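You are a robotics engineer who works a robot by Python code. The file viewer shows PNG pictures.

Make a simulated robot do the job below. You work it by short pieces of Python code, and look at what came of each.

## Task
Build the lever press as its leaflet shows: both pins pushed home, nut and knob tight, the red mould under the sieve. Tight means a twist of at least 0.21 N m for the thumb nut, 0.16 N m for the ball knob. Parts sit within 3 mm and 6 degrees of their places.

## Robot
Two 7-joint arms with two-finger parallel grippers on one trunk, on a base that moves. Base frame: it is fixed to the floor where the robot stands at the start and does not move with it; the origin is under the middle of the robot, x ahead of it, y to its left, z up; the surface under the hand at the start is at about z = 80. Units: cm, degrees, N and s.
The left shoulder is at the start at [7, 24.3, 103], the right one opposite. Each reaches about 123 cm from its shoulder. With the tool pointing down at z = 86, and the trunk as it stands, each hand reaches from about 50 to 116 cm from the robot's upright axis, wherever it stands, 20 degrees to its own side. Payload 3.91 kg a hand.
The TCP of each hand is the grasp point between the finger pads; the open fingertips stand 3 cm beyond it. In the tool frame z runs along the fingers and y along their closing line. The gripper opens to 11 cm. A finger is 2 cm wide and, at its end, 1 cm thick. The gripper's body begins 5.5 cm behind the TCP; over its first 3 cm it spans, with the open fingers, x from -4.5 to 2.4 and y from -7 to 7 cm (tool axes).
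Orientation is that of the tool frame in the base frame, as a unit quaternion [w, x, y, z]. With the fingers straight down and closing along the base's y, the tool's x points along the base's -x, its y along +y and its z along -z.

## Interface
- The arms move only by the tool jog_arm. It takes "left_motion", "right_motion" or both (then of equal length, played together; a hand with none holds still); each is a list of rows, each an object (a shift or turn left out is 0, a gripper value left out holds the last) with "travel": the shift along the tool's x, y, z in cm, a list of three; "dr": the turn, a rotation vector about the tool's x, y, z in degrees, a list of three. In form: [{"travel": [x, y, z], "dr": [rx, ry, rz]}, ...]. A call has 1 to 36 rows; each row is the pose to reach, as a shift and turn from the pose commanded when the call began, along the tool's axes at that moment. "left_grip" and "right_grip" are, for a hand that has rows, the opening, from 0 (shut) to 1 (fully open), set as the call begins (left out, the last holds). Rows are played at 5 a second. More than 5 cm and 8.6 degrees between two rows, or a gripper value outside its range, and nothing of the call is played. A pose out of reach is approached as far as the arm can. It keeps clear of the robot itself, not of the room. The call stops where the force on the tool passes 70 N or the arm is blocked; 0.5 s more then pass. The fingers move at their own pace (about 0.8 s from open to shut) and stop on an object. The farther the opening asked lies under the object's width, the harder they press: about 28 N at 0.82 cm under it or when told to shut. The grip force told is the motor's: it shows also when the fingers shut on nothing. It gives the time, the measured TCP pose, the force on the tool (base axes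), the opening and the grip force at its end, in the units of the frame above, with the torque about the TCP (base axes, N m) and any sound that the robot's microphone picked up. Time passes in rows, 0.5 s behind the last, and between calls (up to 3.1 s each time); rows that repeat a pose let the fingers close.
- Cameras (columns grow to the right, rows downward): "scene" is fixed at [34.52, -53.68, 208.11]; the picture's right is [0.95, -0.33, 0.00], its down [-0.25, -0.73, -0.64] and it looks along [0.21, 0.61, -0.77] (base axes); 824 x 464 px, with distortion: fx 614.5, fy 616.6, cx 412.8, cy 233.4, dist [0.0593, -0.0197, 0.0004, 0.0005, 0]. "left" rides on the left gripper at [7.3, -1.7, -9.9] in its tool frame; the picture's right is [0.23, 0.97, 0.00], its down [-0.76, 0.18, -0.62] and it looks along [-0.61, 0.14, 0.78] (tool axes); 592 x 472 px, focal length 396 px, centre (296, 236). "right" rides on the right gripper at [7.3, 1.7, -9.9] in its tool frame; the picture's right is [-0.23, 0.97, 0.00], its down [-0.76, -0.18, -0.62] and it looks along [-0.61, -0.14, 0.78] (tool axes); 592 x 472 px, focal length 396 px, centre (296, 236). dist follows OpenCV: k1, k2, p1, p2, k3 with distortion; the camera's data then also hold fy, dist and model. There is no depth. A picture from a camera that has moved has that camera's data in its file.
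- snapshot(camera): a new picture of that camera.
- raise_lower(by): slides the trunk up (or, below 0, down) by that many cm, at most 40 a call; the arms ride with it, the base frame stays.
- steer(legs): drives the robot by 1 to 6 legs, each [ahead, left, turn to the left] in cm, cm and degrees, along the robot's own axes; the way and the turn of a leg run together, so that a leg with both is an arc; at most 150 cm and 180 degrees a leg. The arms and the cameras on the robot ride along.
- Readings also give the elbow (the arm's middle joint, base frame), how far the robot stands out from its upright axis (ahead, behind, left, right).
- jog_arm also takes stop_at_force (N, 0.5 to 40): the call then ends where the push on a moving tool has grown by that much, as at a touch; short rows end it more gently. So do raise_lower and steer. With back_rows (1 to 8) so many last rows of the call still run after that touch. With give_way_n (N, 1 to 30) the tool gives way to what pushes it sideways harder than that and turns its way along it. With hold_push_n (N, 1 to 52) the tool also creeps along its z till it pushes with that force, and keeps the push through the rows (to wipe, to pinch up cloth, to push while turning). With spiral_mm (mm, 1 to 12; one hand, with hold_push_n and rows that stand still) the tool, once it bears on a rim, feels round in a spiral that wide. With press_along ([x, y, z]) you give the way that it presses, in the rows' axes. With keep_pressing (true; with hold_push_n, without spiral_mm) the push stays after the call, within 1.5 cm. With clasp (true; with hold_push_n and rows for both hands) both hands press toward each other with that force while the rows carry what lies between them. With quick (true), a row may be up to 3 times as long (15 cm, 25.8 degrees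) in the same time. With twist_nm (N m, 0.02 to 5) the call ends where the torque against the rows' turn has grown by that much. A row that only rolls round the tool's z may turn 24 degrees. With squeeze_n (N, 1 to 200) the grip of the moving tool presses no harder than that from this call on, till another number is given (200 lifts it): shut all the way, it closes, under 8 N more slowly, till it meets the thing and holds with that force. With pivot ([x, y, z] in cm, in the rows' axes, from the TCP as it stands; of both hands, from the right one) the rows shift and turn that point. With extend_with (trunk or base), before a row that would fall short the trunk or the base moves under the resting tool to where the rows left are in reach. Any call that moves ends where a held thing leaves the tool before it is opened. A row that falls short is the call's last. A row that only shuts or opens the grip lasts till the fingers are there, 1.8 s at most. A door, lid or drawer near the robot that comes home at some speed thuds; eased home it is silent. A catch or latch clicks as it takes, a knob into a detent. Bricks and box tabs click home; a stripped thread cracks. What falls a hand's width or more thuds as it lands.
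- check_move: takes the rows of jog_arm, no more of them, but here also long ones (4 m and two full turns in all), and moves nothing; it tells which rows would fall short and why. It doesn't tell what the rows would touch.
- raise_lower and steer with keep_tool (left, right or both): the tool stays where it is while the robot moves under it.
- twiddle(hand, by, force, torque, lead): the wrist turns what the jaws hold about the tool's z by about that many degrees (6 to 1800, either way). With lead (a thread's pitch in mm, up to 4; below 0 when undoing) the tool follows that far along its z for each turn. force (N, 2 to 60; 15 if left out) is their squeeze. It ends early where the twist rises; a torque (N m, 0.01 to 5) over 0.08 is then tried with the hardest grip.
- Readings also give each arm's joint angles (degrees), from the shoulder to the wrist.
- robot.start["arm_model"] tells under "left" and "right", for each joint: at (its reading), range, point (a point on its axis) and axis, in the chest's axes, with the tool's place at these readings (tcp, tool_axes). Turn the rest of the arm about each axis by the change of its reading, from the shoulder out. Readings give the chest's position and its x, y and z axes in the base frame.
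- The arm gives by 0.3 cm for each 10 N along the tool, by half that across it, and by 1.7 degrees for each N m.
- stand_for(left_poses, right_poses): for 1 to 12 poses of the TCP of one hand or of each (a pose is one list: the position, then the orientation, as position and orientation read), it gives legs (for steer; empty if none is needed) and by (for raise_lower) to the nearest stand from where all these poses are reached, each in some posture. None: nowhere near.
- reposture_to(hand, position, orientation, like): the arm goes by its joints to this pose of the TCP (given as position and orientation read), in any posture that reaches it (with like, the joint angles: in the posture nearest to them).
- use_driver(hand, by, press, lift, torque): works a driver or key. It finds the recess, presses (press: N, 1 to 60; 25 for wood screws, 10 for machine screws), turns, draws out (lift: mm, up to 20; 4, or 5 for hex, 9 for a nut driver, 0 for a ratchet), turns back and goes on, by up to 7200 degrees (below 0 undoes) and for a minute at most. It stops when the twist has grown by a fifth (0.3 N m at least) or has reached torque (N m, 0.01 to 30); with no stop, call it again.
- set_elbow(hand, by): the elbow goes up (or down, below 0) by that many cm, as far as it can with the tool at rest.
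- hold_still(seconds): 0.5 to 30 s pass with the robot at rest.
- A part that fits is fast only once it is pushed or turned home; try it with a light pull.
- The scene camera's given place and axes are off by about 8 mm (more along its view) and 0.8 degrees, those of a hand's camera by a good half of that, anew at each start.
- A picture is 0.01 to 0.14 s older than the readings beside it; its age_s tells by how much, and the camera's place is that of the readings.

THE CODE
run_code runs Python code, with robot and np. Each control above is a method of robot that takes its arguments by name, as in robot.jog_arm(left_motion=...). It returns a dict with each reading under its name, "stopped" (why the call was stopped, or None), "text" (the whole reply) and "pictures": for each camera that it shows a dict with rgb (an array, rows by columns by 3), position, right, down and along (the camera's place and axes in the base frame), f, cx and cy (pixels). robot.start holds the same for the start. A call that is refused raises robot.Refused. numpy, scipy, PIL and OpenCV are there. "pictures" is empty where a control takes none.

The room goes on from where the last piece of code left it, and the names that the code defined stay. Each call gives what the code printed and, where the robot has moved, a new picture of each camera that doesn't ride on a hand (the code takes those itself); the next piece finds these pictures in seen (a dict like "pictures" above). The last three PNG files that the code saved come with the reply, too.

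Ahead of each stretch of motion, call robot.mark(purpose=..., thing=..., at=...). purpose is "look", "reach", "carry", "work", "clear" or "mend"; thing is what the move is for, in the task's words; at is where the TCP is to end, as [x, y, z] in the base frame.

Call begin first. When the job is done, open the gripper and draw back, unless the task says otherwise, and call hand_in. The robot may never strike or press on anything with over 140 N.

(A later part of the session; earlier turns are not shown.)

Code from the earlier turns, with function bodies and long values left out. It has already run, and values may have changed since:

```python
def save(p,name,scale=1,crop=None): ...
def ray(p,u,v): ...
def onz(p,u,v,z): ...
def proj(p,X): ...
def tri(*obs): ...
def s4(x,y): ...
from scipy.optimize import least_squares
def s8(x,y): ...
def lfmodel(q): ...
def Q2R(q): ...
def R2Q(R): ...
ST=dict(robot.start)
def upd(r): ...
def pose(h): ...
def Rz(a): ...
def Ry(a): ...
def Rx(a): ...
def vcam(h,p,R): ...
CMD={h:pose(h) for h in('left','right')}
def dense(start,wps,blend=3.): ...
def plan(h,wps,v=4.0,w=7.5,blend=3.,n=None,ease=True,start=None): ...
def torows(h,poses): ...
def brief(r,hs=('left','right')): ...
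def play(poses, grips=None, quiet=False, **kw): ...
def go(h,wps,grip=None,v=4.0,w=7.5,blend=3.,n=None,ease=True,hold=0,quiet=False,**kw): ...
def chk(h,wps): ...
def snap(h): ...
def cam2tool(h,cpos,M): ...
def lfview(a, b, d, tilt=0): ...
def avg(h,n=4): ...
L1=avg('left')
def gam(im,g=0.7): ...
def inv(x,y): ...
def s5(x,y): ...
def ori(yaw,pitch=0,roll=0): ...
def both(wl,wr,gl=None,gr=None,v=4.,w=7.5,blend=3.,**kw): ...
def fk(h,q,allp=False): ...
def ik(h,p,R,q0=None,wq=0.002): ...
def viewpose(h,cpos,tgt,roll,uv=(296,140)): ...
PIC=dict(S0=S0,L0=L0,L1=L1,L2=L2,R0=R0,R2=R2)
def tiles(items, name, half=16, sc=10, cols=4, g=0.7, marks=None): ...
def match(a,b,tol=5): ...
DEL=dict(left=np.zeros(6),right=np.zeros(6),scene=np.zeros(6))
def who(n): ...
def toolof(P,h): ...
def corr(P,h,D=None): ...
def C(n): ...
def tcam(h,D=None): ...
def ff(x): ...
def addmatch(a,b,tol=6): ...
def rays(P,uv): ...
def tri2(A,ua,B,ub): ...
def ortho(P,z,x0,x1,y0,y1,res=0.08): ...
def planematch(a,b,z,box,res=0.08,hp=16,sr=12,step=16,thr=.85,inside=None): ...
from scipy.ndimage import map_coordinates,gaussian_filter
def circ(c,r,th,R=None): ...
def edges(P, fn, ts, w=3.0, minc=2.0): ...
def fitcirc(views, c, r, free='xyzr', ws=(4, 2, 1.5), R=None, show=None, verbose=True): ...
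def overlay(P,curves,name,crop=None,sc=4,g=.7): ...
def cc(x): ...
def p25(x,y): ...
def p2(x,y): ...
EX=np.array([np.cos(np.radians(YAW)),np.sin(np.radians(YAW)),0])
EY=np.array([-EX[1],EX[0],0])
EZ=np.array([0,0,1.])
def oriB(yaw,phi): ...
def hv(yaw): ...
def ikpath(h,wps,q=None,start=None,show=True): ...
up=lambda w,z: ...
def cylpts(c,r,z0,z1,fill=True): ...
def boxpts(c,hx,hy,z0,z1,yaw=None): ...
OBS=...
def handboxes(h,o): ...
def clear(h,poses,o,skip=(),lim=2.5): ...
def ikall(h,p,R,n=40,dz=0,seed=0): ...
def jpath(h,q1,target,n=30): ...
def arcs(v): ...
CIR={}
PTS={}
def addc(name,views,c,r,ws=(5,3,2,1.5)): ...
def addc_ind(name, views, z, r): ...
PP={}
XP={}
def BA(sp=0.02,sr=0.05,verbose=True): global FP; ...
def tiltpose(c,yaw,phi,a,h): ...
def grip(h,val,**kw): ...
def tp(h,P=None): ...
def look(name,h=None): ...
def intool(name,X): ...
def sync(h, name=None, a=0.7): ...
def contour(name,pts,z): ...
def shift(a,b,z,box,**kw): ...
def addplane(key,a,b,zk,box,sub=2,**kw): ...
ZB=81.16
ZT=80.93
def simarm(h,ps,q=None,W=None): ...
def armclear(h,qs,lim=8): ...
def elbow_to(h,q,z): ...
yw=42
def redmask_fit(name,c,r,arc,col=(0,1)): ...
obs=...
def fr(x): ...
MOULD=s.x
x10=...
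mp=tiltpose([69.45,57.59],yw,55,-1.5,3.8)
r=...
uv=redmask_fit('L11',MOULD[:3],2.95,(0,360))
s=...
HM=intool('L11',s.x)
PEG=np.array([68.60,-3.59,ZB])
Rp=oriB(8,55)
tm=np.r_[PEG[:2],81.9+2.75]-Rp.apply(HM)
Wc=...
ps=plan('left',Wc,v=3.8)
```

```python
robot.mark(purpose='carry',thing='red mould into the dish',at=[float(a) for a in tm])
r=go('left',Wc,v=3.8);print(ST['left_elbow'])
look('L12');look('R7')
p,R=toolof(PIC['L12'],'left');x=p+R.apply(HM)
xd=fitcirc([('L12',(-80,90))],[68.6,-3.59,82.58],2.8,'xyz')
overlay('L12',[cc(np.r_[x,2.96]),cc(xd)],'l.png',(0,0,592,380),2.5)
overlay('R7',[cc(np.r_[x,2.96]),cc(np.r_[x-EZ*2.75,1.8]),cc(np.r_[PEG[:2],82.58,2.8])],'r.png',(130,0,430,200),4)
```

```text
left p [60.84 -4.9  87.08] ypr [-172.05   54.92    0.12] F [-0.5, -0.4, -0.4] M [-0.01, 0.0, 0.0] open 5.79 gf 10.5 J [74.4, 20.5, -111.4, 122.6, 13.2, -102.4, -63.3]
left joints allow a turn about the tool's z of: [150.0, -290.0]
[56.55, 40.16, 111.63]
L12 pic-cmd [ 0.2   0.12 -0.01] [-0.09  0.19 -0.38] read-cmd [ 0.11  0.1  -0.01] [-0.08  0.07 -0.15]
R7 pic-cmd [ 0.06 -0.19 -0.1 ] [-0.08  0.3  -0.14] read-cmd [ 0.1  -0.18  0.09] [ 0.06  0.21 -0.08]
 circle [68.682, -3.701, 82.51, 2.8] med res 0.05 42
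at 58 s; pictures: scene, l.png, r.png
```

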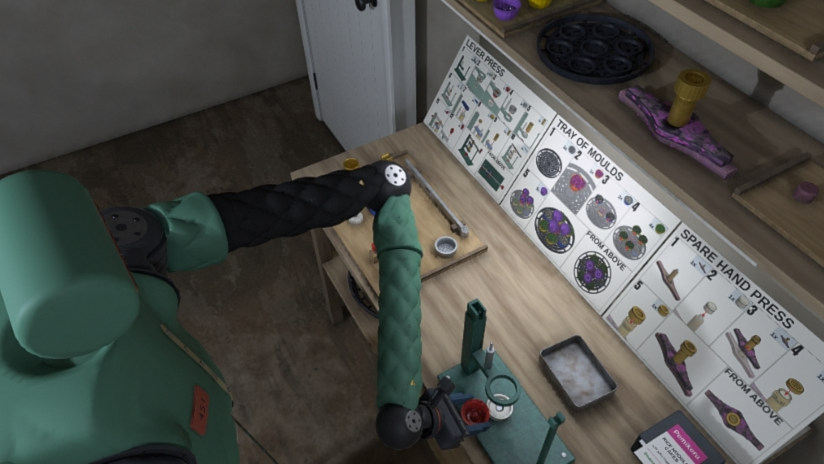

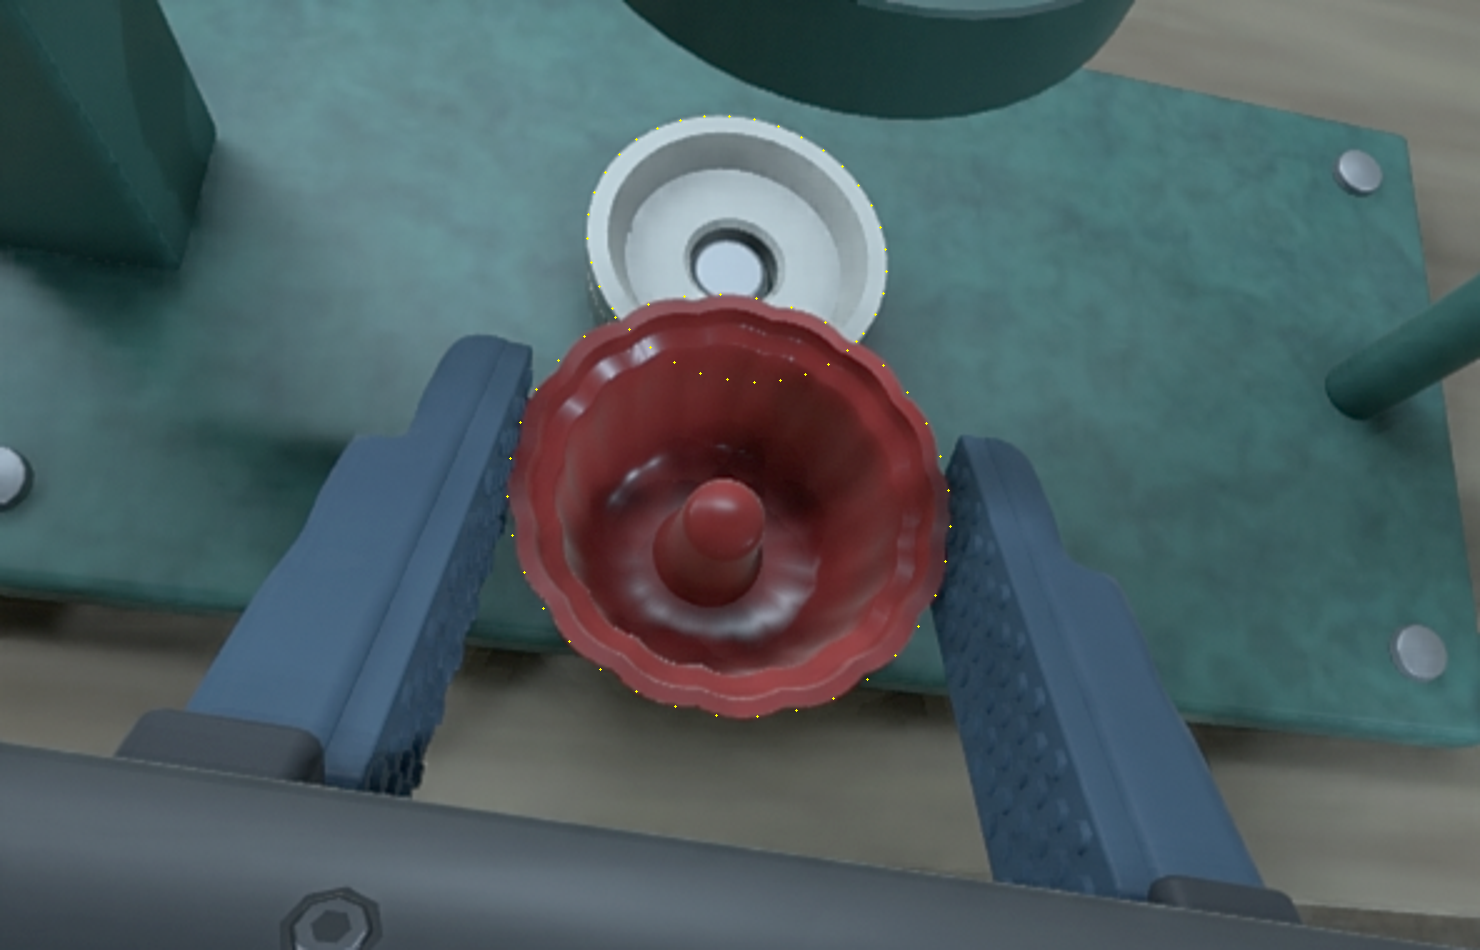

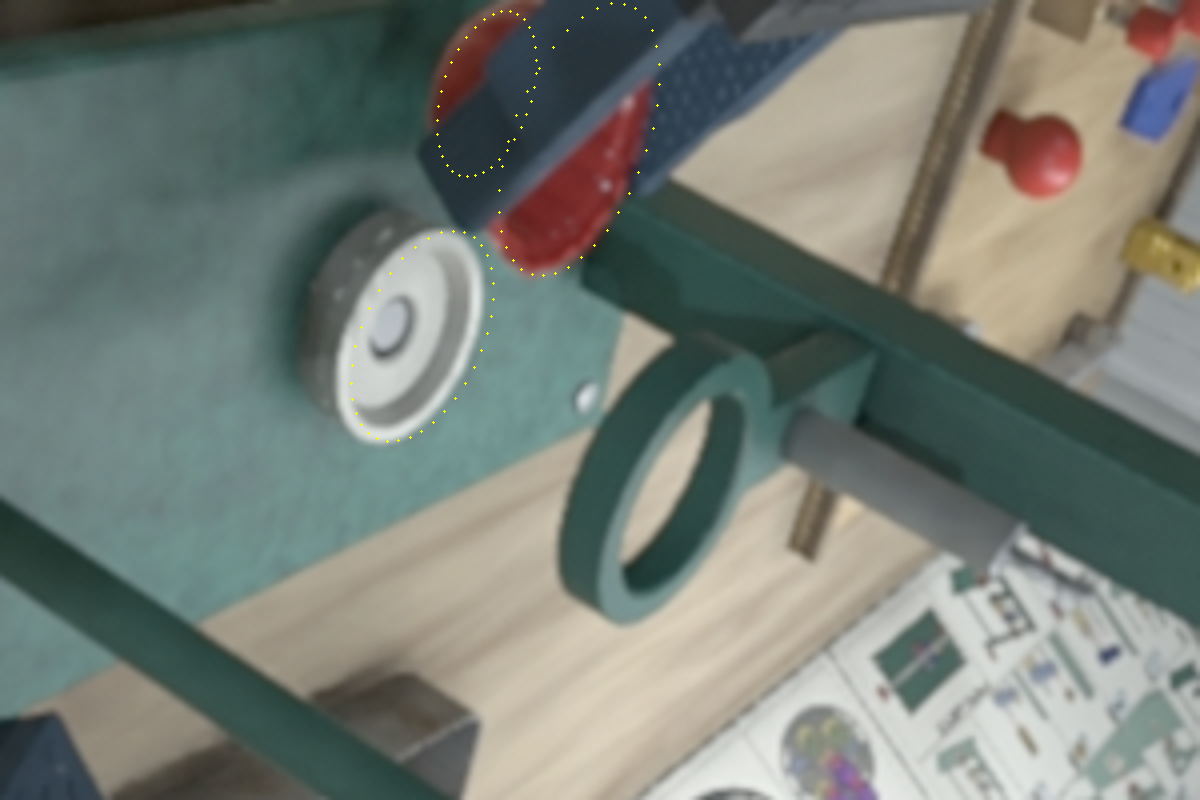

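```python
CMD['left']=(CMD['left'][0]+np.array([.1,.14,.02]),Rz(-.2)*CMD['left'][1])
r=go('left',[(tm+EZ*1.15,Rp)],v=2.,stop_at_force=4)
look('L13');look('R8')
p,R=toolof(PIC['L13'],'left');x=p+R.apply(HM);print(x)
Xa,Xb,ua,ub=shift('L6','L13',ZB,(60,78,-18,10),res=.05,step=12,thr=.85)
c6=corr(PIC['L6'],'left',{'left':DEL['left']+PP['L6']});Xa=np.array([onz(c6,*u,ZB) for u in ua])
D=Xb-Xa;ok=np.linalg.norm(D-np.median(D,0),axis=1)<.25;co=np.linalg.lstsq(np.c_[np.ones(ok.sum()),Xa[ok,:2]-PEG[:2]],D[ok,:2],rcond=None)[0];print(ok.sum(),np.round(co,3))
print('mould-peg',x[:2]-co[0]-[68.58,-3.58])
overlay('L13',[cc(np.r_[x,2.96])],'l.png',(0,0,592,380),2)
overlay('R8',[cc(np.r_[x,2.96]),cc(np.r_[x-EZ*2.75,1.8]),cc(np.r_[PEG[:2],82.58,2.8])],'r.png',(130,0,430,200),4)
```

```text
left p [67.01 -3.85 86.84] ypr [-171.79   54.93   -0.13] F [0.3, 0.5, 0.0] M [0.02, -0.01, -0.03] open 5.79 gf 10.3 J [75.8, 22.3, -110.1, 117.2, 14.3, -95.9, -66.1]
left joints allow a turn about the tool's z of: [140.0, -280.0]
L13 pic-cmd [ 0.04 -0.01  0.09] [0.03 0.03 0.19] read-cmd [-0.11 -0.06  0.  ] [0.06 0.08 0.31]
R8 pic-cmd [ 0.07 -0.18 -0.1 ] [-0.08  0.31 -0.14] read-cmd [ 0.11 -0.18  0.08] [ 0.06  0.21 -0.08]
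[68.64 -3.59 85.89]
64 [[ 0.08 -0.  ]
 [ 0.01 -0.  ]
 [-0.    0.01]]
mould-peg [-0.02 -0.01]
at 61 s; pictures: scene, l.png, r.png
```

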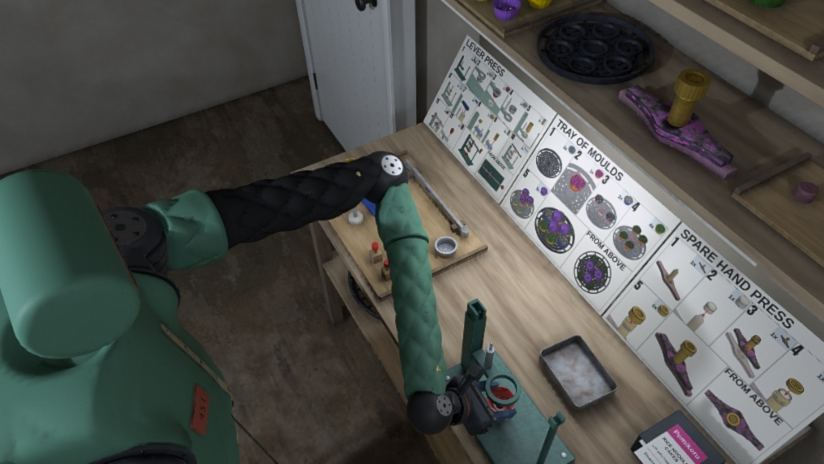

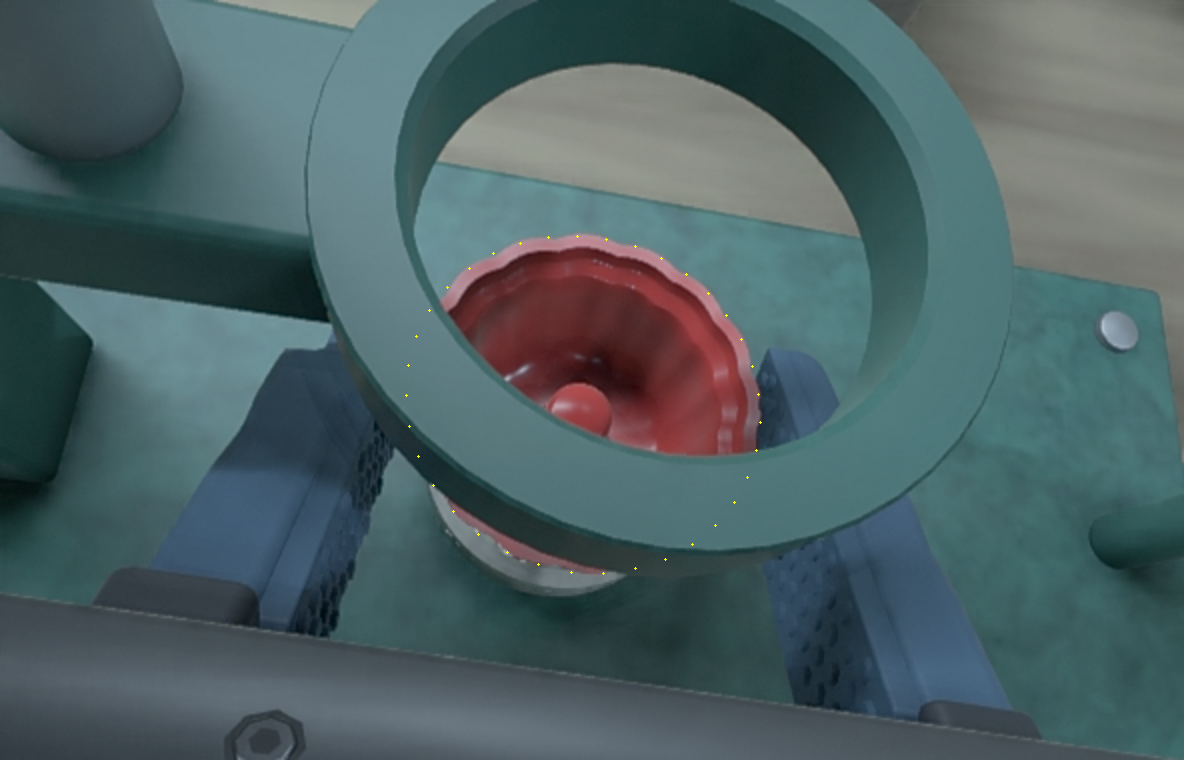

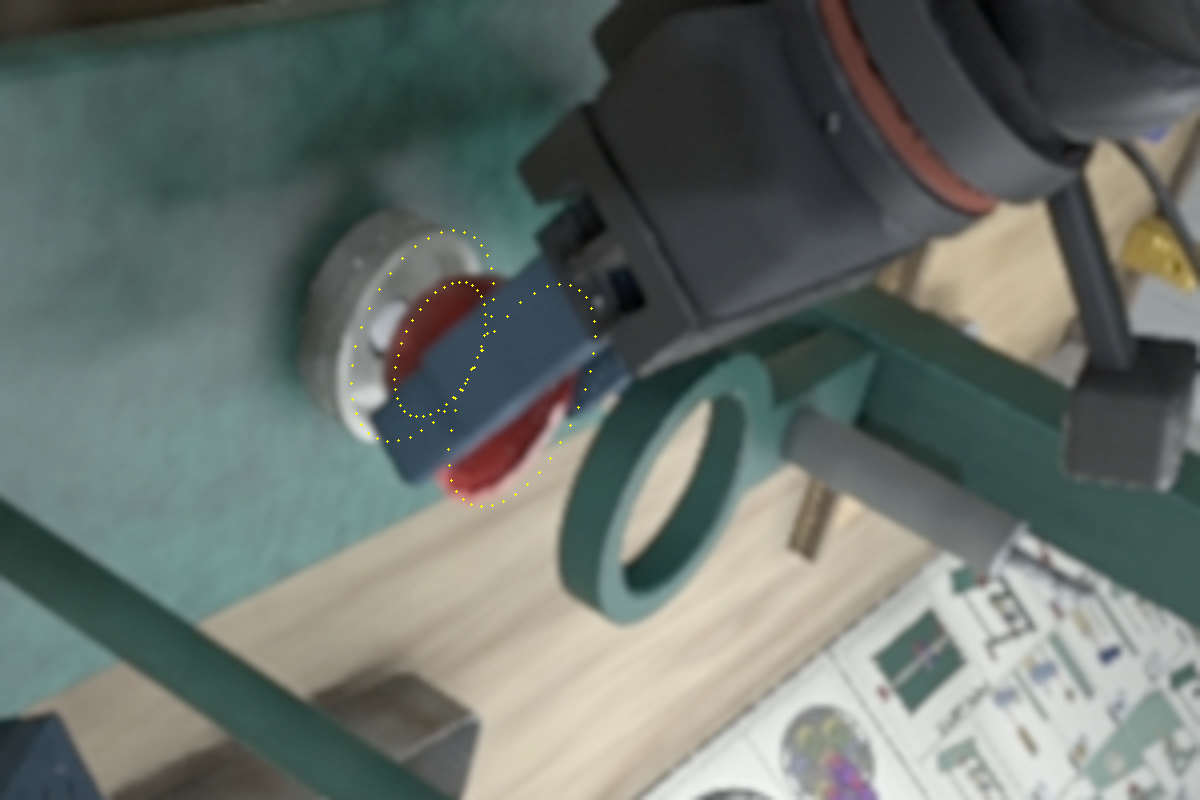

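```python
def lower(h,dist,f=4,step=.15,d=None,first=None,**kw):
    p0,R0_=CMD[h];d=-EZ if d is None else np.array(d);lat=np.zeros(3) if first is None else np.array(first)
    zs=np.arange(step,dist+step*.99,step)[:36]
    ps=[(p0+d*min(z,dist)+lat*min(1,(i+1)/2),R0_) for i,z in enumerate(zs)]
    r=play({h:ps},stop_at_force=f,**kw);return r
r=lower('left',1.7,3,.2)
z=pose('left')[0][2];print(z,tm[2])
if abs(z-tm[2])<.3:
    p0,R0_=CMD['left'];out=(p0-EX*7+EZ*1.5,R0_)
    robot.mark(purpose='clear',thing='red mould',at=[float(a) for a in out[0]])
    ps=[(p0,R0_)]*3+plan('left',[(p0-EX*1.5+EZ*.3,R0_),out],v=2.5,blend=1)
    r=play({'left':ps},{'left':.76},squeeze_n=200)
    look('L14');look('R9')
    overlay('L14',[cc(np.r_[PEG[:2],84.65,2.96]),cc(np.r_[PEG[:2],ZB,2.8])],'l.png',(150,0,450,200),4)
    overlay('R9',[cc(np.r_[PEG[:2],84.65,2.96]),cc(np.r_[PEG[:2],82.58,2.8])],'r.png',(170,25,310,145),8)
```

```text
STOPPED: stopped in row 7 (left hand): the force on the tool changed by as much as was asked; the commanded pose now lies on the row's line, as far along as the tool got
left p [67.21 -3.87 85.84] ypr [-171.62   54.93   -0.04] F [1.4, -0.4, 1.3] M [0.0, -0.04, 0.01] open 5.79 gf 10.8 J [75.6, 21.9, -111.0, 116.6, 13.9, -95.5, -65.3]
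left joints allow a turn about the tool's z of: [140.0, -290.0]
stopped in row 7 (left hand): the force on the tool changed by as much as was asked; the commanded pose now lies on the row's line, as far along as the tool got
85.84 85.68713627975448
left p [60.3  -5.22 87.25] ypr [-171.62   54.93   -0.04] F [0.3, 0.6, -0.2] M [-0.01, 0.0, -0.01] open 8.38 gf 0.0 J [74.0, 20.1, -111.0, 123.0, 13.4, -103.8, -63.1]
left joints allow a turn about the tool's z of: [150.0, -290.0]
L14 pic-cmd [-0.1   0.06 -0.1 ] [ 0.16  0.05 -0.29] read-cmd [-0.03 -0.05 -0.09] [0. 0. 0.]
R9 pic-cmd [ 0.06 -0.19 -0.1 ] [-0.08  0.31 -0.13] read-cmd [ 0.1  -0.18  0.08] [ 0.06  0.21 -0.08]
at 66 s; pictures: scene, l.png, r.png
```

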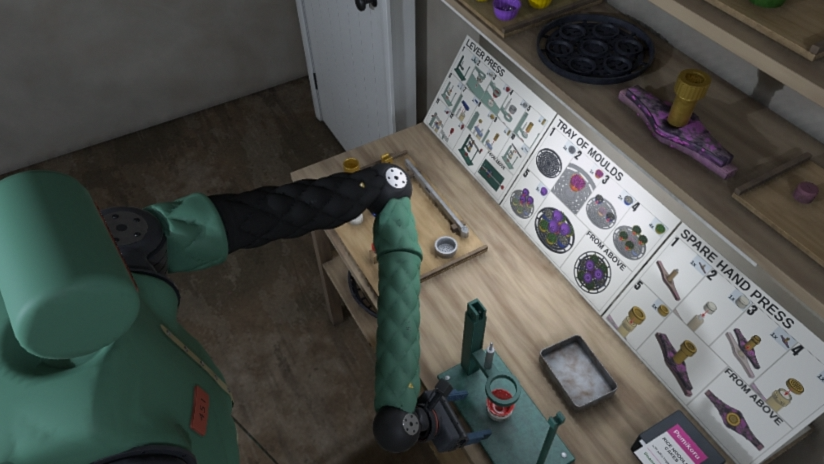

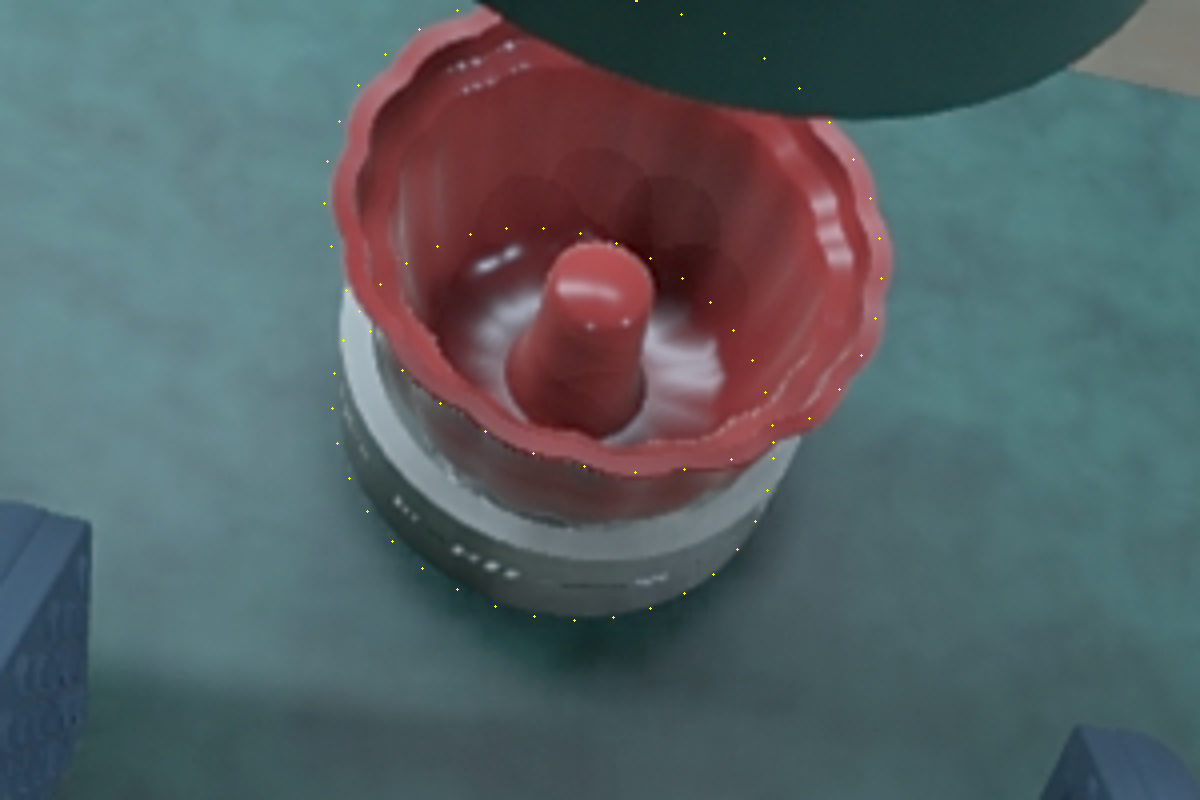

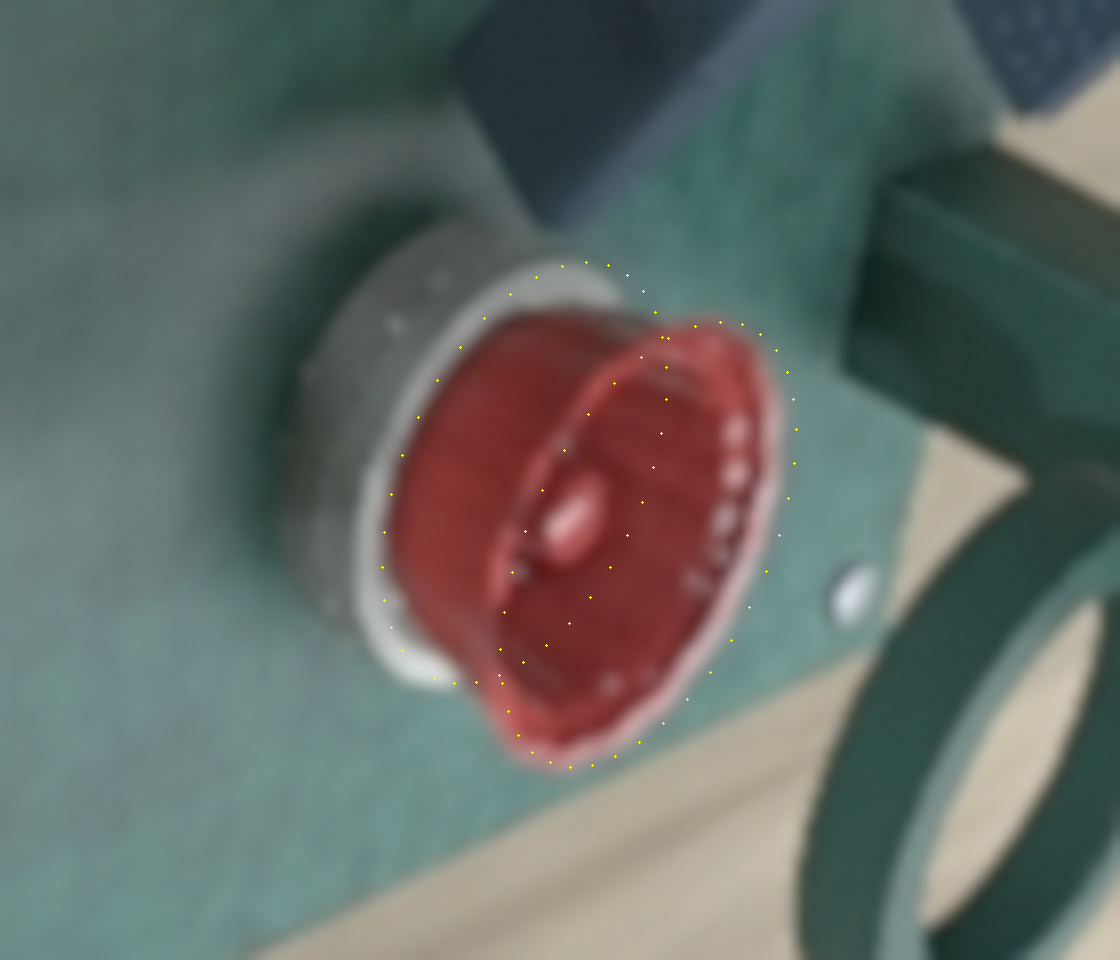

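```python
def CP(n): 
    h=who(n);return corr(PIC[n],h,{h:DEL[h]+PP.get(n,np.zeros(6))})
def sf(X): X=np.array(X)-PEG;return np.array([X@EX,X@EY,X[2]+PEG[2]])
def fs(a,b,z): return np.r_[(PEG+EX*a+EY*b)[:2],z]
print('post foot',sf(onz(C('L12'),*p25(181,265),ZB-.07)),sf(onz(C('L12'),*p25(216,133),ZB-.07)),sf(onz(CP('R2'),*p25(1018,89),ZB)))
print('stud',sf(XP['shoulder']),sf(XP['studtip']),'scr',sf(XP['scrA']),sf(XP['scrB']))
def onY(P,u,v,b): o,d=ray(P,u,v);return o+d*((PEG+EY*b-o)@EY)/(d@EY)
def onX(P,u,v,a): o,d=ray(P,u,v);return o+d*((PEG+EX*a-o)@EX)/(d@EX)
for q in((1112,335),(1077,391),(1113,378),(1142,420)): print(q,sf(onY(CP('R3'),*p25(*q),9.5)))
print('post scene',sf(onY(C('S1'),*s5(387,215),9.5)),sf(onY(C('S1'),*s5(340,527),9.5)),sf(onY(C('S1'),*s5(380,262),9.5)))
print('rest',sf(onz(C('L12'),*p25(1352,391),ZB-.07)))
for q in((832,628),(787,703),(888,672),(843,745)): print(q,sf(onY(CP('R3'),*p25(*q),-14)))
for z in(83.4,83.8): SIEVE=fitcirc([('L0',(-120,100))],onz(C('L0'),*p2(391,436),z),2.95,'xyr',ws=(2,1.5,1))
overlay('R3',[cc(SIEVE)],'r.png',(400,100,480,180),12)
```

```text
post foot [-1.42  9.69 81.09] [ 1.43  9.71 81.09] [-1.49 13.04 81.16]
stud [-0.07  5.52 98.  ] [  0.01   5.57 100.42] scr [ -5.71 -14.7   81.32] [  5.87 -14.62  81.32]
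(1112, 335) [ -1.89   9.5  103.06]
(1077, 391) [  1.01   9.5  102.99]
(1113, 378) [ -0.29   9.5  104.02]
(1142, 420) [  0.73   9.5  105.97]
post scene [  2.15   9.5  101.82] [ 2.04  9.5  74.88] [ 2.14  9.5  98.25]
rest [  0.16 -14.07  81.09]
(832, 628) [ -1.73 -14.   102.58]
(787, 703) [  1.74 -14.   102.34]
(888, 672) [ -1.53 -14.   104.38]
(843, 745) [  1.84 -14.   104.29]
 circle [73.059, 41.143, 83.4, 2.969] med res 0.07 55
 circle [72.748, 41.203, 83.8, 2.941] med res 0.07 55
at 66 s; pictures: r.png
```

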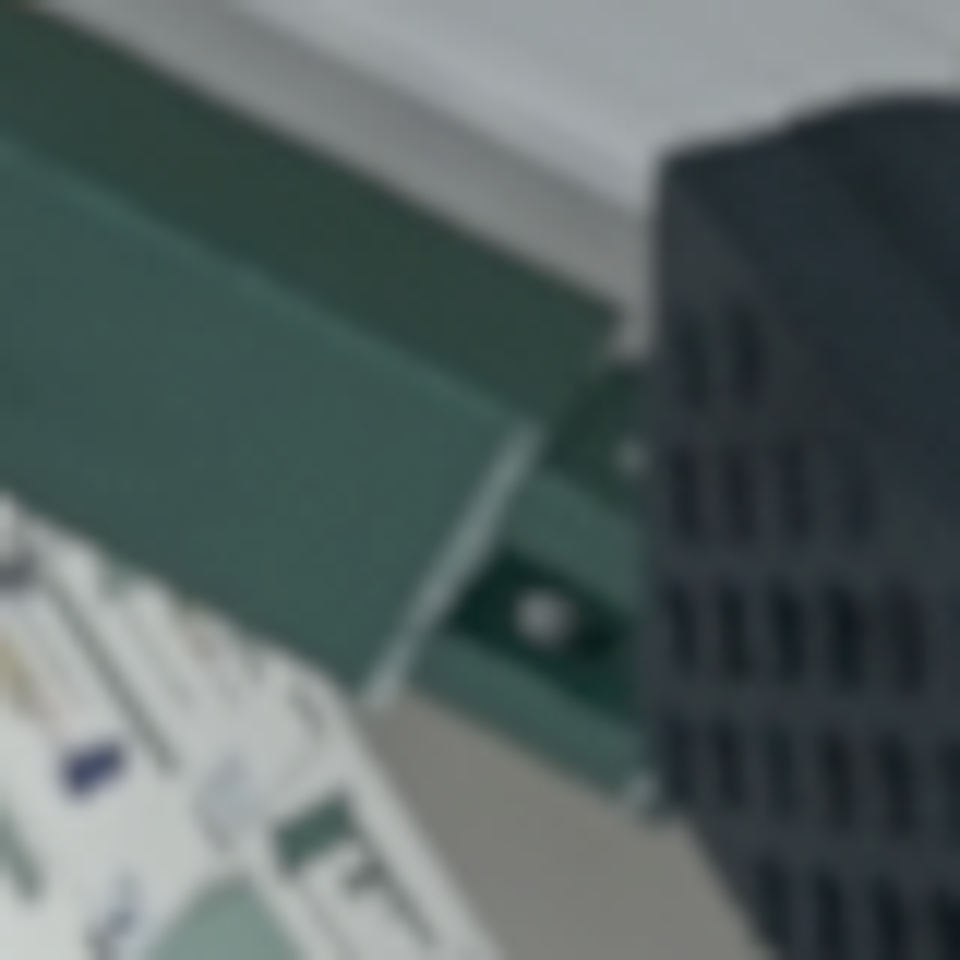

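```python
YAW=11.05;EX=hv(YAW);EY=np.cross(EZ,EX);PEG=np.array([68.59,-3.58,ZB])
OBS['post']=boxpts(fs(0,11.35,0),1.45,1.65,ZB,106.1);OBS['stud']=np.r_[cylpts(fs(0,5.5,0),.85,91,98),cylpts(fs(0,5.5,0),.3,98,100.4)]
OBS['rest']=np.r_[cylpts(fs(0,-14,0),.6,ZB,102.4),boxpts(fs(0,-14,0),1.6,.8,102.4,104.5)];OBS['ring']=np.r_[cylpts(PEG,3.8,89.8,91.2,False),boxpts(fs(0,6.7,0),1.2,3,89.8,91.2)]
OBS['mould']=cylpts(PEG,3,ZB,84.7)
def handboxes(h,o):
    s=-1 if h=='left' else 1
    B=dict(body=((-4.5,-7,-8.5),(2.4,7,-5.5)),rear=((-4.8,-5,-15),(4,5,-8.5)),cam=((5.8,s*1.9-2.2,-14),(10.2,s*1.9+2.2,-8.8)))
    for k,sg in(('f+',1),('f-',-1)):
        for nm,t,z0,z1,w in(('t',1.1,1,2.9,1.),('m',1.9,-1,1,1.05),('b',2.3,-5.5,-1,1.2)):
            ys=sorted([sg*o/2,sg*(o/2+t)]);B[k+nm]=((-w,ys[0],z0),(w,ys[1],z1))
    return B
def clear(h,poses,o,skip=(),lim=2.5):
    B=handboxes(h,o);res={}
    for i,(p,R) in enumerate(poses):
        Ri=R.inv()
        for n,pts in OBS.items():
            if n in skip or n=='table' or np.linalg.norm(pts.mean(0)-p)>50: continue
            q=Ri.apply(pts-p);ds={'wrist':np.linalg.norm(q-[0,0,-19],axis=1).min()-5}
            for k,(a,b) in B.items():
                d=np.maximum(np.array(a)-q,q-np.array(b));ds[k]=(np.linalg.norm(np.maximum(d,0),axis=1)+np.minimum(d.max(1),0)).min()
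            k=min(ds,key=ds.get)
            if ds[k]<res.get(n,(lim,))[0]: res[n]=(round(float(ds[k]),2),k,i)
        for k,(a,b) in B.items():
            z=(p+R.apply(np.stack(np.meshgrid(*zip(a,b)),-1).reshape(-1,3)))[:,2].min()-81.0
            if z<res.get('floor',(lim,))[0]: res['floor']=(round(float(z),2),k,i)
    print('clear',len(poses),res)
def vet(h,W,o,skip=(),lim=3,rob=True,**kw):
    ps=plan(h,W,**kw);clear(h,ps,o,skip,lim);qs=simarm(h,ps);armclear(h,qs,5)
    if rob:
        t=robot.check_move(**{h+'_motion':torows(h,ps if len(ps)<=36 else ps[1::2]+[ps[-1]])})['text'];print(t)
    return ps
spre=(np.array([72.8,41.2,92.5]),ori(-155))
Ws=[(np.array([55,-1,90.]),oriB(10,52)),(np.array([55,10,93.]),oriB(12,42)),(np.array([63,27,95.]),oriB(20,15)),spre]
ps=vet('left',Ws,8.4);print(proj(corr(vcam('left',*spre),'left'),[[72.8,41.2,83.7],[62.3,39.1,84],[79,44,85]]))
for y in(-40,-50,-60): clear('left',[(fs(0,0,94.2),ori(y))],7.5,('ring',),4)
```

```text
clear 16 {}
arm {} end q [  83.   65.  -98.  106.   84.  -77. -113.] elbow [ 34.  71. 124.]
every row is in reach
[[295.2  115.98]
 [217.61 269.71]
 [341.54 -59.12]]
clear 1 {'post': (3.45, 'rear', 0), 'stud': (1.58, 'body', 0)}
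clear 1 {'post': (3.13, 'cam', 0), 'stud': (2.11, 'body', 0)}
clear 1 {'post': (1.48, 'cam', 0), 'stud': (2.47, 'rear', 0)}
at 66 s; pictures: scene
```

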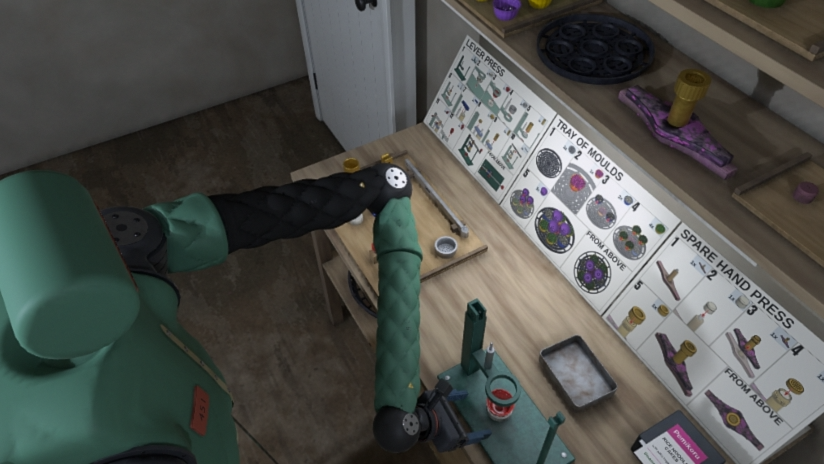

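```python
robot.mark(purpose='reach',thing='sieve',at=[72.8,41.2,85.6])
r=go('left',Ws,grip=.74,v=4.2);print(ST['left_elbow'])
look('L15')
overlay('L15',[cc(SIEVE)],'l.png',(0,0,592,380),2.5)
```

```text
left p [72.82 41.21 92.36] ypr [-155.04   -0.27    0.17] F [-0.1, -0.7, 0.5] M [-0.01, 0.0, -0.01] open 8.13 gf 0.1 J [82.3, 64.2, -97.1, 105.7, 82.8, -77.0, -112.5]
left joints allow a turn about the tool's z of: [60.0, -280.0]
[33.81, 71.07, 123.16]
L15 pic-cmd [-0.07  0.09 -0.15] [-0.41  0.05 -0.13] read-cmd [ 0.02  0.01 -0.14] [-0.27  0.17 -0.04]
at 70 s; pictures: scene, l.png
```

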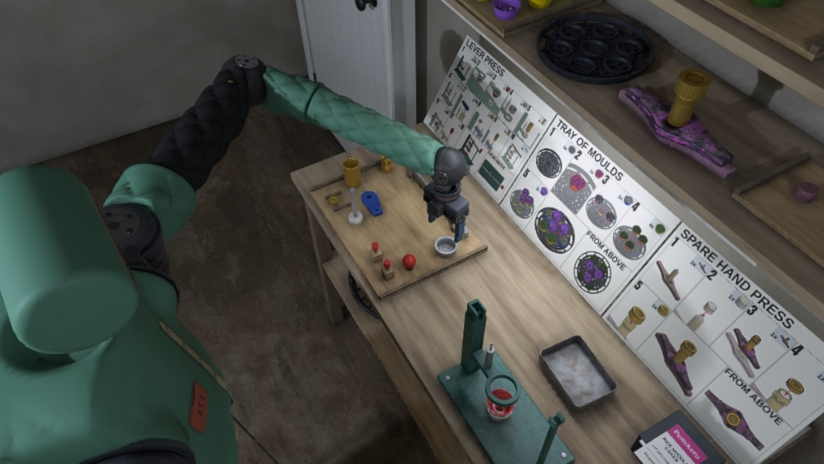

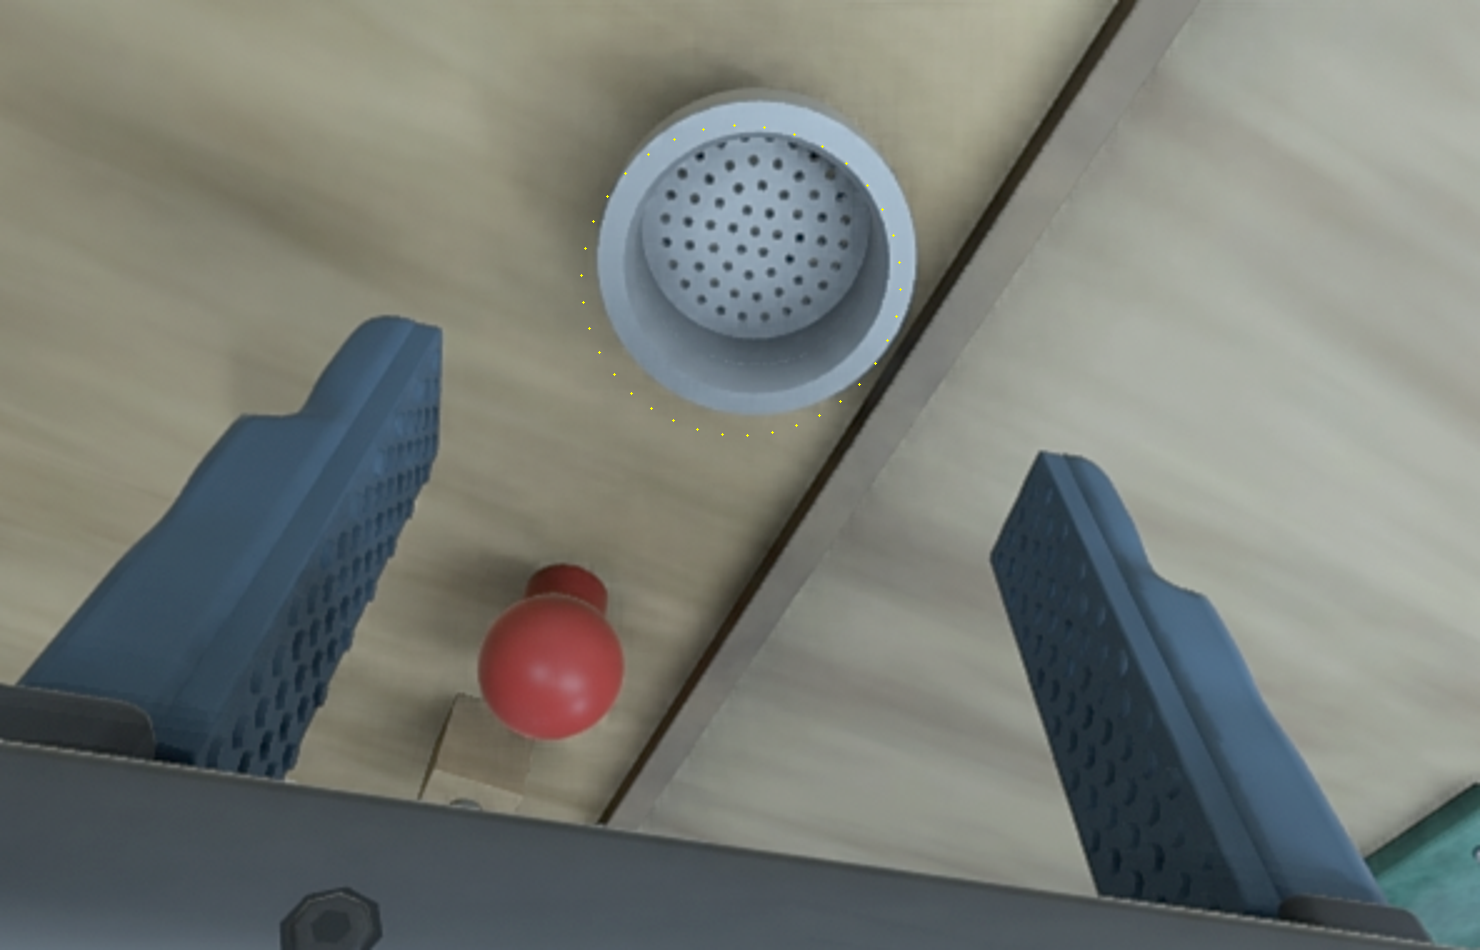

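```python
addc_ind('sieve',[('L0',p2(391,436),(-120,100)),('L15',p25(757,258),(90,320))],83.4,2.95)
addplane('t0_15','L0','L15','tray',(62,78,36,54),res=.07,step=10,thr=.75)
def fitsphere(name,uv,rpx,arc=(0,360)):
    P=C(name);im=P['rgb'].astype(float);rd=(im[...,0]-im[...,1])/(im[...,0]+im[...,1]+10);out=[]
    for t in np.radians(np.arange(arc[0],arc[1],6.)):
        rr=np.arange(rpx*1.35,rpx*.6,-.1);q=np.array(uv)+np.c_[rr*np.cos(t),rr*np.sin(t)];v=map_coordinates(rd,[q[:,1],q[:,0]],order=1)
        bg=np.median(v[:8]);pk=np.median(v[-8:]);out.append(q[np.argmax(v>(bg+pk)/2)])
    d=rays(P,np.array(out));a=np.linalg.lstsq(d,np.ones(len(d)),rcond=None)[0]
    a=least_squares(lambda a:(d@a-1)*1e4,a,loss='cauchy').x
    c=a/np.linalg.norm(a);return proj(P,P['position']+c),np.sin(np.arccos(1/np.linalg.norm(a)))
k0=fitsphere('L0',p2(366,286),15.5,(-20,240));k15=fitsphere('L15',p25(551,666),29,(-40,220));k3=fitsphere('L3',p25(1090,45),31,(150,200));print(k0,k15)
PTS['knob']=[('L0',*k0[0]),('L15',*k15[0])]
BA(sp=.07,sr=.1)
print('knob r',k0[1]*np.linalg.norm(XP['knob']-C('L0')['position']),k15[1]*np.linalg.norm(XP['knob']-C('L15')['position']))
im=L1['rgb'][::-1,::-1];save(gam(im),'a.png',12,(285,170,365,255))
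S=CIR['sieve']['x'];overlay('L15',[cc(S),cc(np.r_[S[:2],ZT,2.7]),cc(np.r_[S[:2],S[2]-.8,S[3]])],'l.png',(225,20,385,180),6)
```

```text
sieve L0 circle [73.059, 41.142, 83.4, 2.969] med res 0.07 55
sieve L15 circle [73.145, 41.137, 83.4, 2.959] med res 0.07 57
t0_15 15 12 [0.2  0.04]
(array([182.38, 143.2 ]), np.float64(0.0350609250381345)) (array([220.55, 266.92]), np.float64(0.06916128348542872))
DEL {'left': [0.093, -0.132, 0.792, 0.063, -0.316, 0.401], 'right': [0.087, 0.237, 0.306, -0.173, -0.167, -0.359], 'scene': [-0.0, 0.0, 0.0, 0.0, -0.0, 0.0]} 
sd [0.02 0.04 0.06 0.07 0.06 0.06 0.03 0.04 0.07 0.09 0.09 0.07] FP [0.95 2.93 0.05] {'tray': np.float64(80.8740842939783), 'base': np.float64(81.15663483433455)}
{'fing': 0.36, 'b2nr': 0.36, 'b2nl': 0.15, 'b2fl': 0.03, 'b1nl': 0.2, 'b1fl': 0.29, 'pin2': 0.41, 'pin1': 0.05, 'rim': 0.05, 'scrA': 0.1, 'scrB': 0.07, 'peg': 0.67, 'studtip': 0.2, 'shoulder': 0.2, 'plgtop': 0.63, 'knob': 0.09, 'dish': 0.18, 'hs': 0.24, 'hb': 0.19, 'barrel': 0.21, 'sieve': 0.13, 't02': 0.27, 't03': 0.59, 't23': 0.48, 'b02': 0.14, 'b23': 0.25, 'b03': 0.52, 'b67': 0.2, 'b68': 0.24, 'bR2L6': 0.16, 'bR3L6': 0.31, 't34': 0.32, 't2_10': 0.44, 't0_15': 0.61}
pp {'L0': [0.01, 0.04, 0.03, -0.04, -0.06, 0.02], 'L10': [-0.07, -0.05, 0.01, -0.06, 0.02, 0.05], 'L15': [0.01, 0.04, -0.06, -0.01, -0.08, 0.07], 'L2': [-0.07, 0.02, -0.0, -0.01, 0.09, -0.02], 'L3': [0.02, -0.05, -0.0, 0.12, -0.0, -0.07], 'L4': [0.01, 0.1, 0.01, -0.07, 0.02, -0.03], 'L6': [0.01, -0.11, -0.05, 0.06, -0.03, 0.02], 'L7': [0.0, 0.01, 0.08, 0.01, 0.0, -0.06], 'L8': [0.03, 0.05, 0.07, -0.0, -0.02, -0.04], 'R0': [0.01, -0.02, -0.01, 0.03, 0.0, -0.01], 'R2': [-0.0, -0.02, -0.03, 0.01, 0.0, -0.02], 'R3': [0.03, -0.05, -0.02, -0.01, 0.0, -0.07]}
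{'b2nr': [54.16, 43.11, 83.71], 'b2nl': [53.66, 45.6, 83.7], 'b2fl': [56.17, 46.05, 83.65], 'b1nl': [54.87, 39.27, 83.81], 'b1fl': [57.37, 39.72, 83.78], 'pin2': [55.15, 44.59, 86.75], 'pin1': [56.36, 38.26, 86.85], 'rim': [52.57, 31.97, 81.85], 'scrA': [65.73, -19.09, 81.31], 'scrB': [77.08, -16.86, 81.31], 'peg': [68.58, -3.58, 81.72], 'studtip': [67.58, 1.89, 100.41], 'shoulder': [67.51, 1.82, 97.99], 'plgtop': [53.59, 59.4, 93.09], 'knob': [62.37, 39.09, 83.77]}
{'dish': [52.58, 49.46, 82.1, 2.82], 'hs': [59.84, 60.36, 81.83, 0.38], 'hb': [59.25, 65.84, 81.79, 0.67], 'barrel': [56.63, 73.44, 88.63, 2.02], 'sieve': [73.14, 41.14, 83.47, 2.96]}
knob r 1.6971241836785702 1.7144838920405827
at 70 s; pictures: a.png, l.png
```

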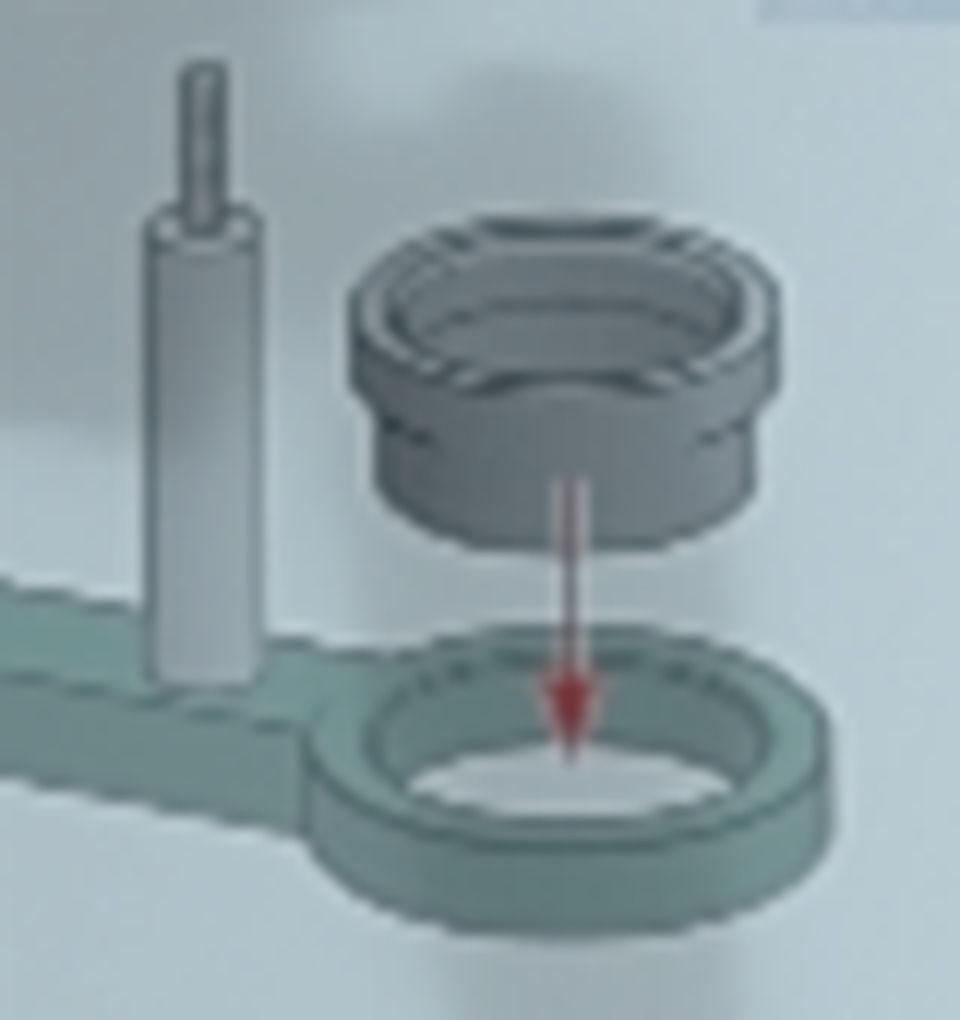

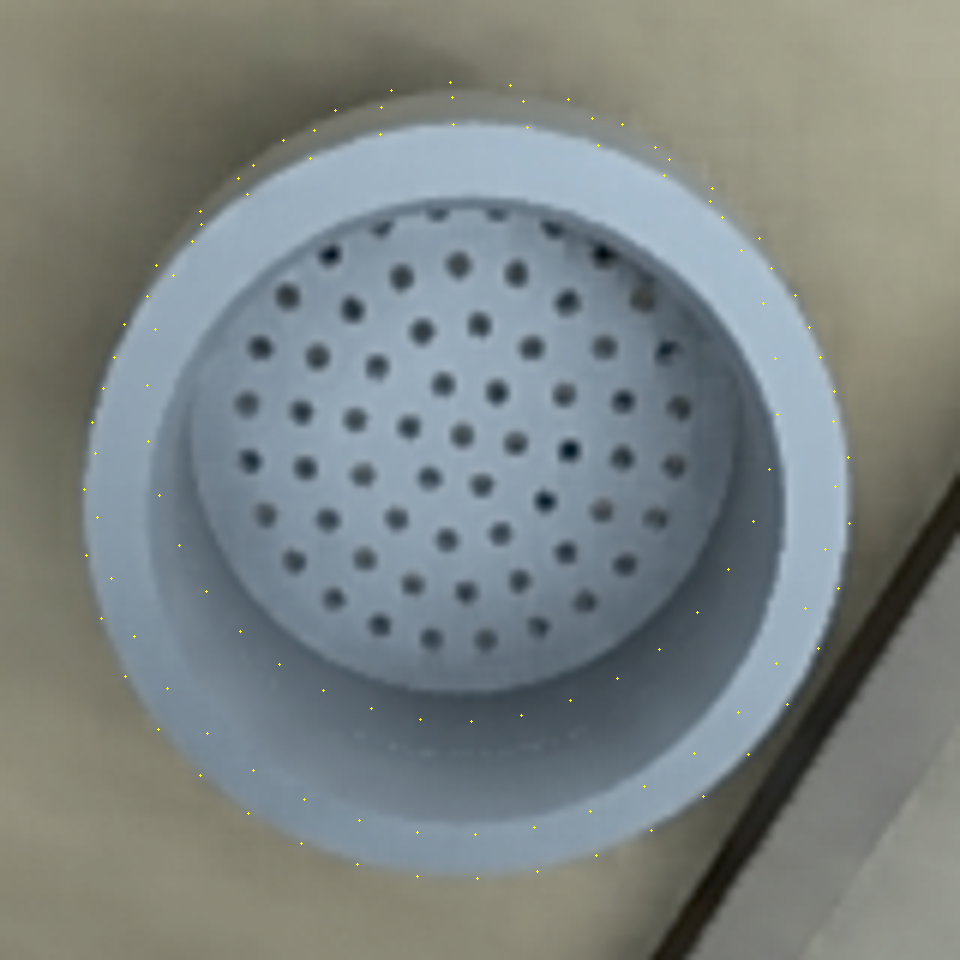

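```python
ZT=80.87
sync('left','L15',.6)
S=CIR['sieve']['x'];sp_=(np.array([S[0],S[1],S[2]+2.2]),ori(-155))
robot.mark(purpose='reach',thing='sieve',at=[float(a) for a in sp_[0]])
r=go('left',[up(sp_,2.5),sp_],v=2.2,blend=1.5,stop_at_force=5)
if not r['stopped']: r=grip('left',0,squeeze_n=25)
look('L16')
def fitT(name,c,r,arcs_,free='xyz',ws=(3,2,1.5),R=None):
    # circle held in the hand: fit in the tool frame, axis along tool z
    P=dict(tcam(who(name)));P['rgb']=PIC[name]['rgb']
    return fitcirc([(P,a) for a in arcs_],c,r,free,ws=ws,R=R,show=name+' tool'),P
hs,Pt=fitT('L16',[0,0,2.2],2.96,[(120,240),(-60,60)],free='xyz')
hi,Pt=fitT('L16',hs[:3],2.45,[(0,360)],free='xyr')
overlay(Pt,[cc(hs),cc(hi)],'l.png',(100,40,480,320),3.5)
```

```text
left p [73.1  41.04 85.66] ypr [-154.93   -0.11   -0.02] F [-0.1, 1.0, 0.0] M [0.01, 0.02, -0.01] open 8.13 gf 0.1 J [78.8, 61.9, -99.6, 102.6, 79.8, -72.1, -112.3]
left joints allow a turn about the tool's z of: [60.0, -280.0]
left p [73.14 41.08 85.78] ypr [-155.04    0.      0.  ] F [-0.2, 0.4, 1.3] M [-0.07, -0.08, 0.0] open 5.87 gf 25.3 J [78.7, 62.0, -99.4, 102.5, 80.1, -72.0, -112.5]
left joints allow a turn about the tool's z of: [60.0, -280.0]
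L16 pic-cmd [ 0.04 -0.04  0.05] [-0.18  0.05 -0.11] read-cmd [-0.   -0.06  0.11] [ 0.    0.   -0.04]
L16 tool circle [-0.069, 0.023, 2.298, 2.96] med res 0.06 60
L16 tool circle [-0.073, 0.015, 2.298, 2.483] med res 0.09 90
at 74 s; pictures: scene, l.png
```

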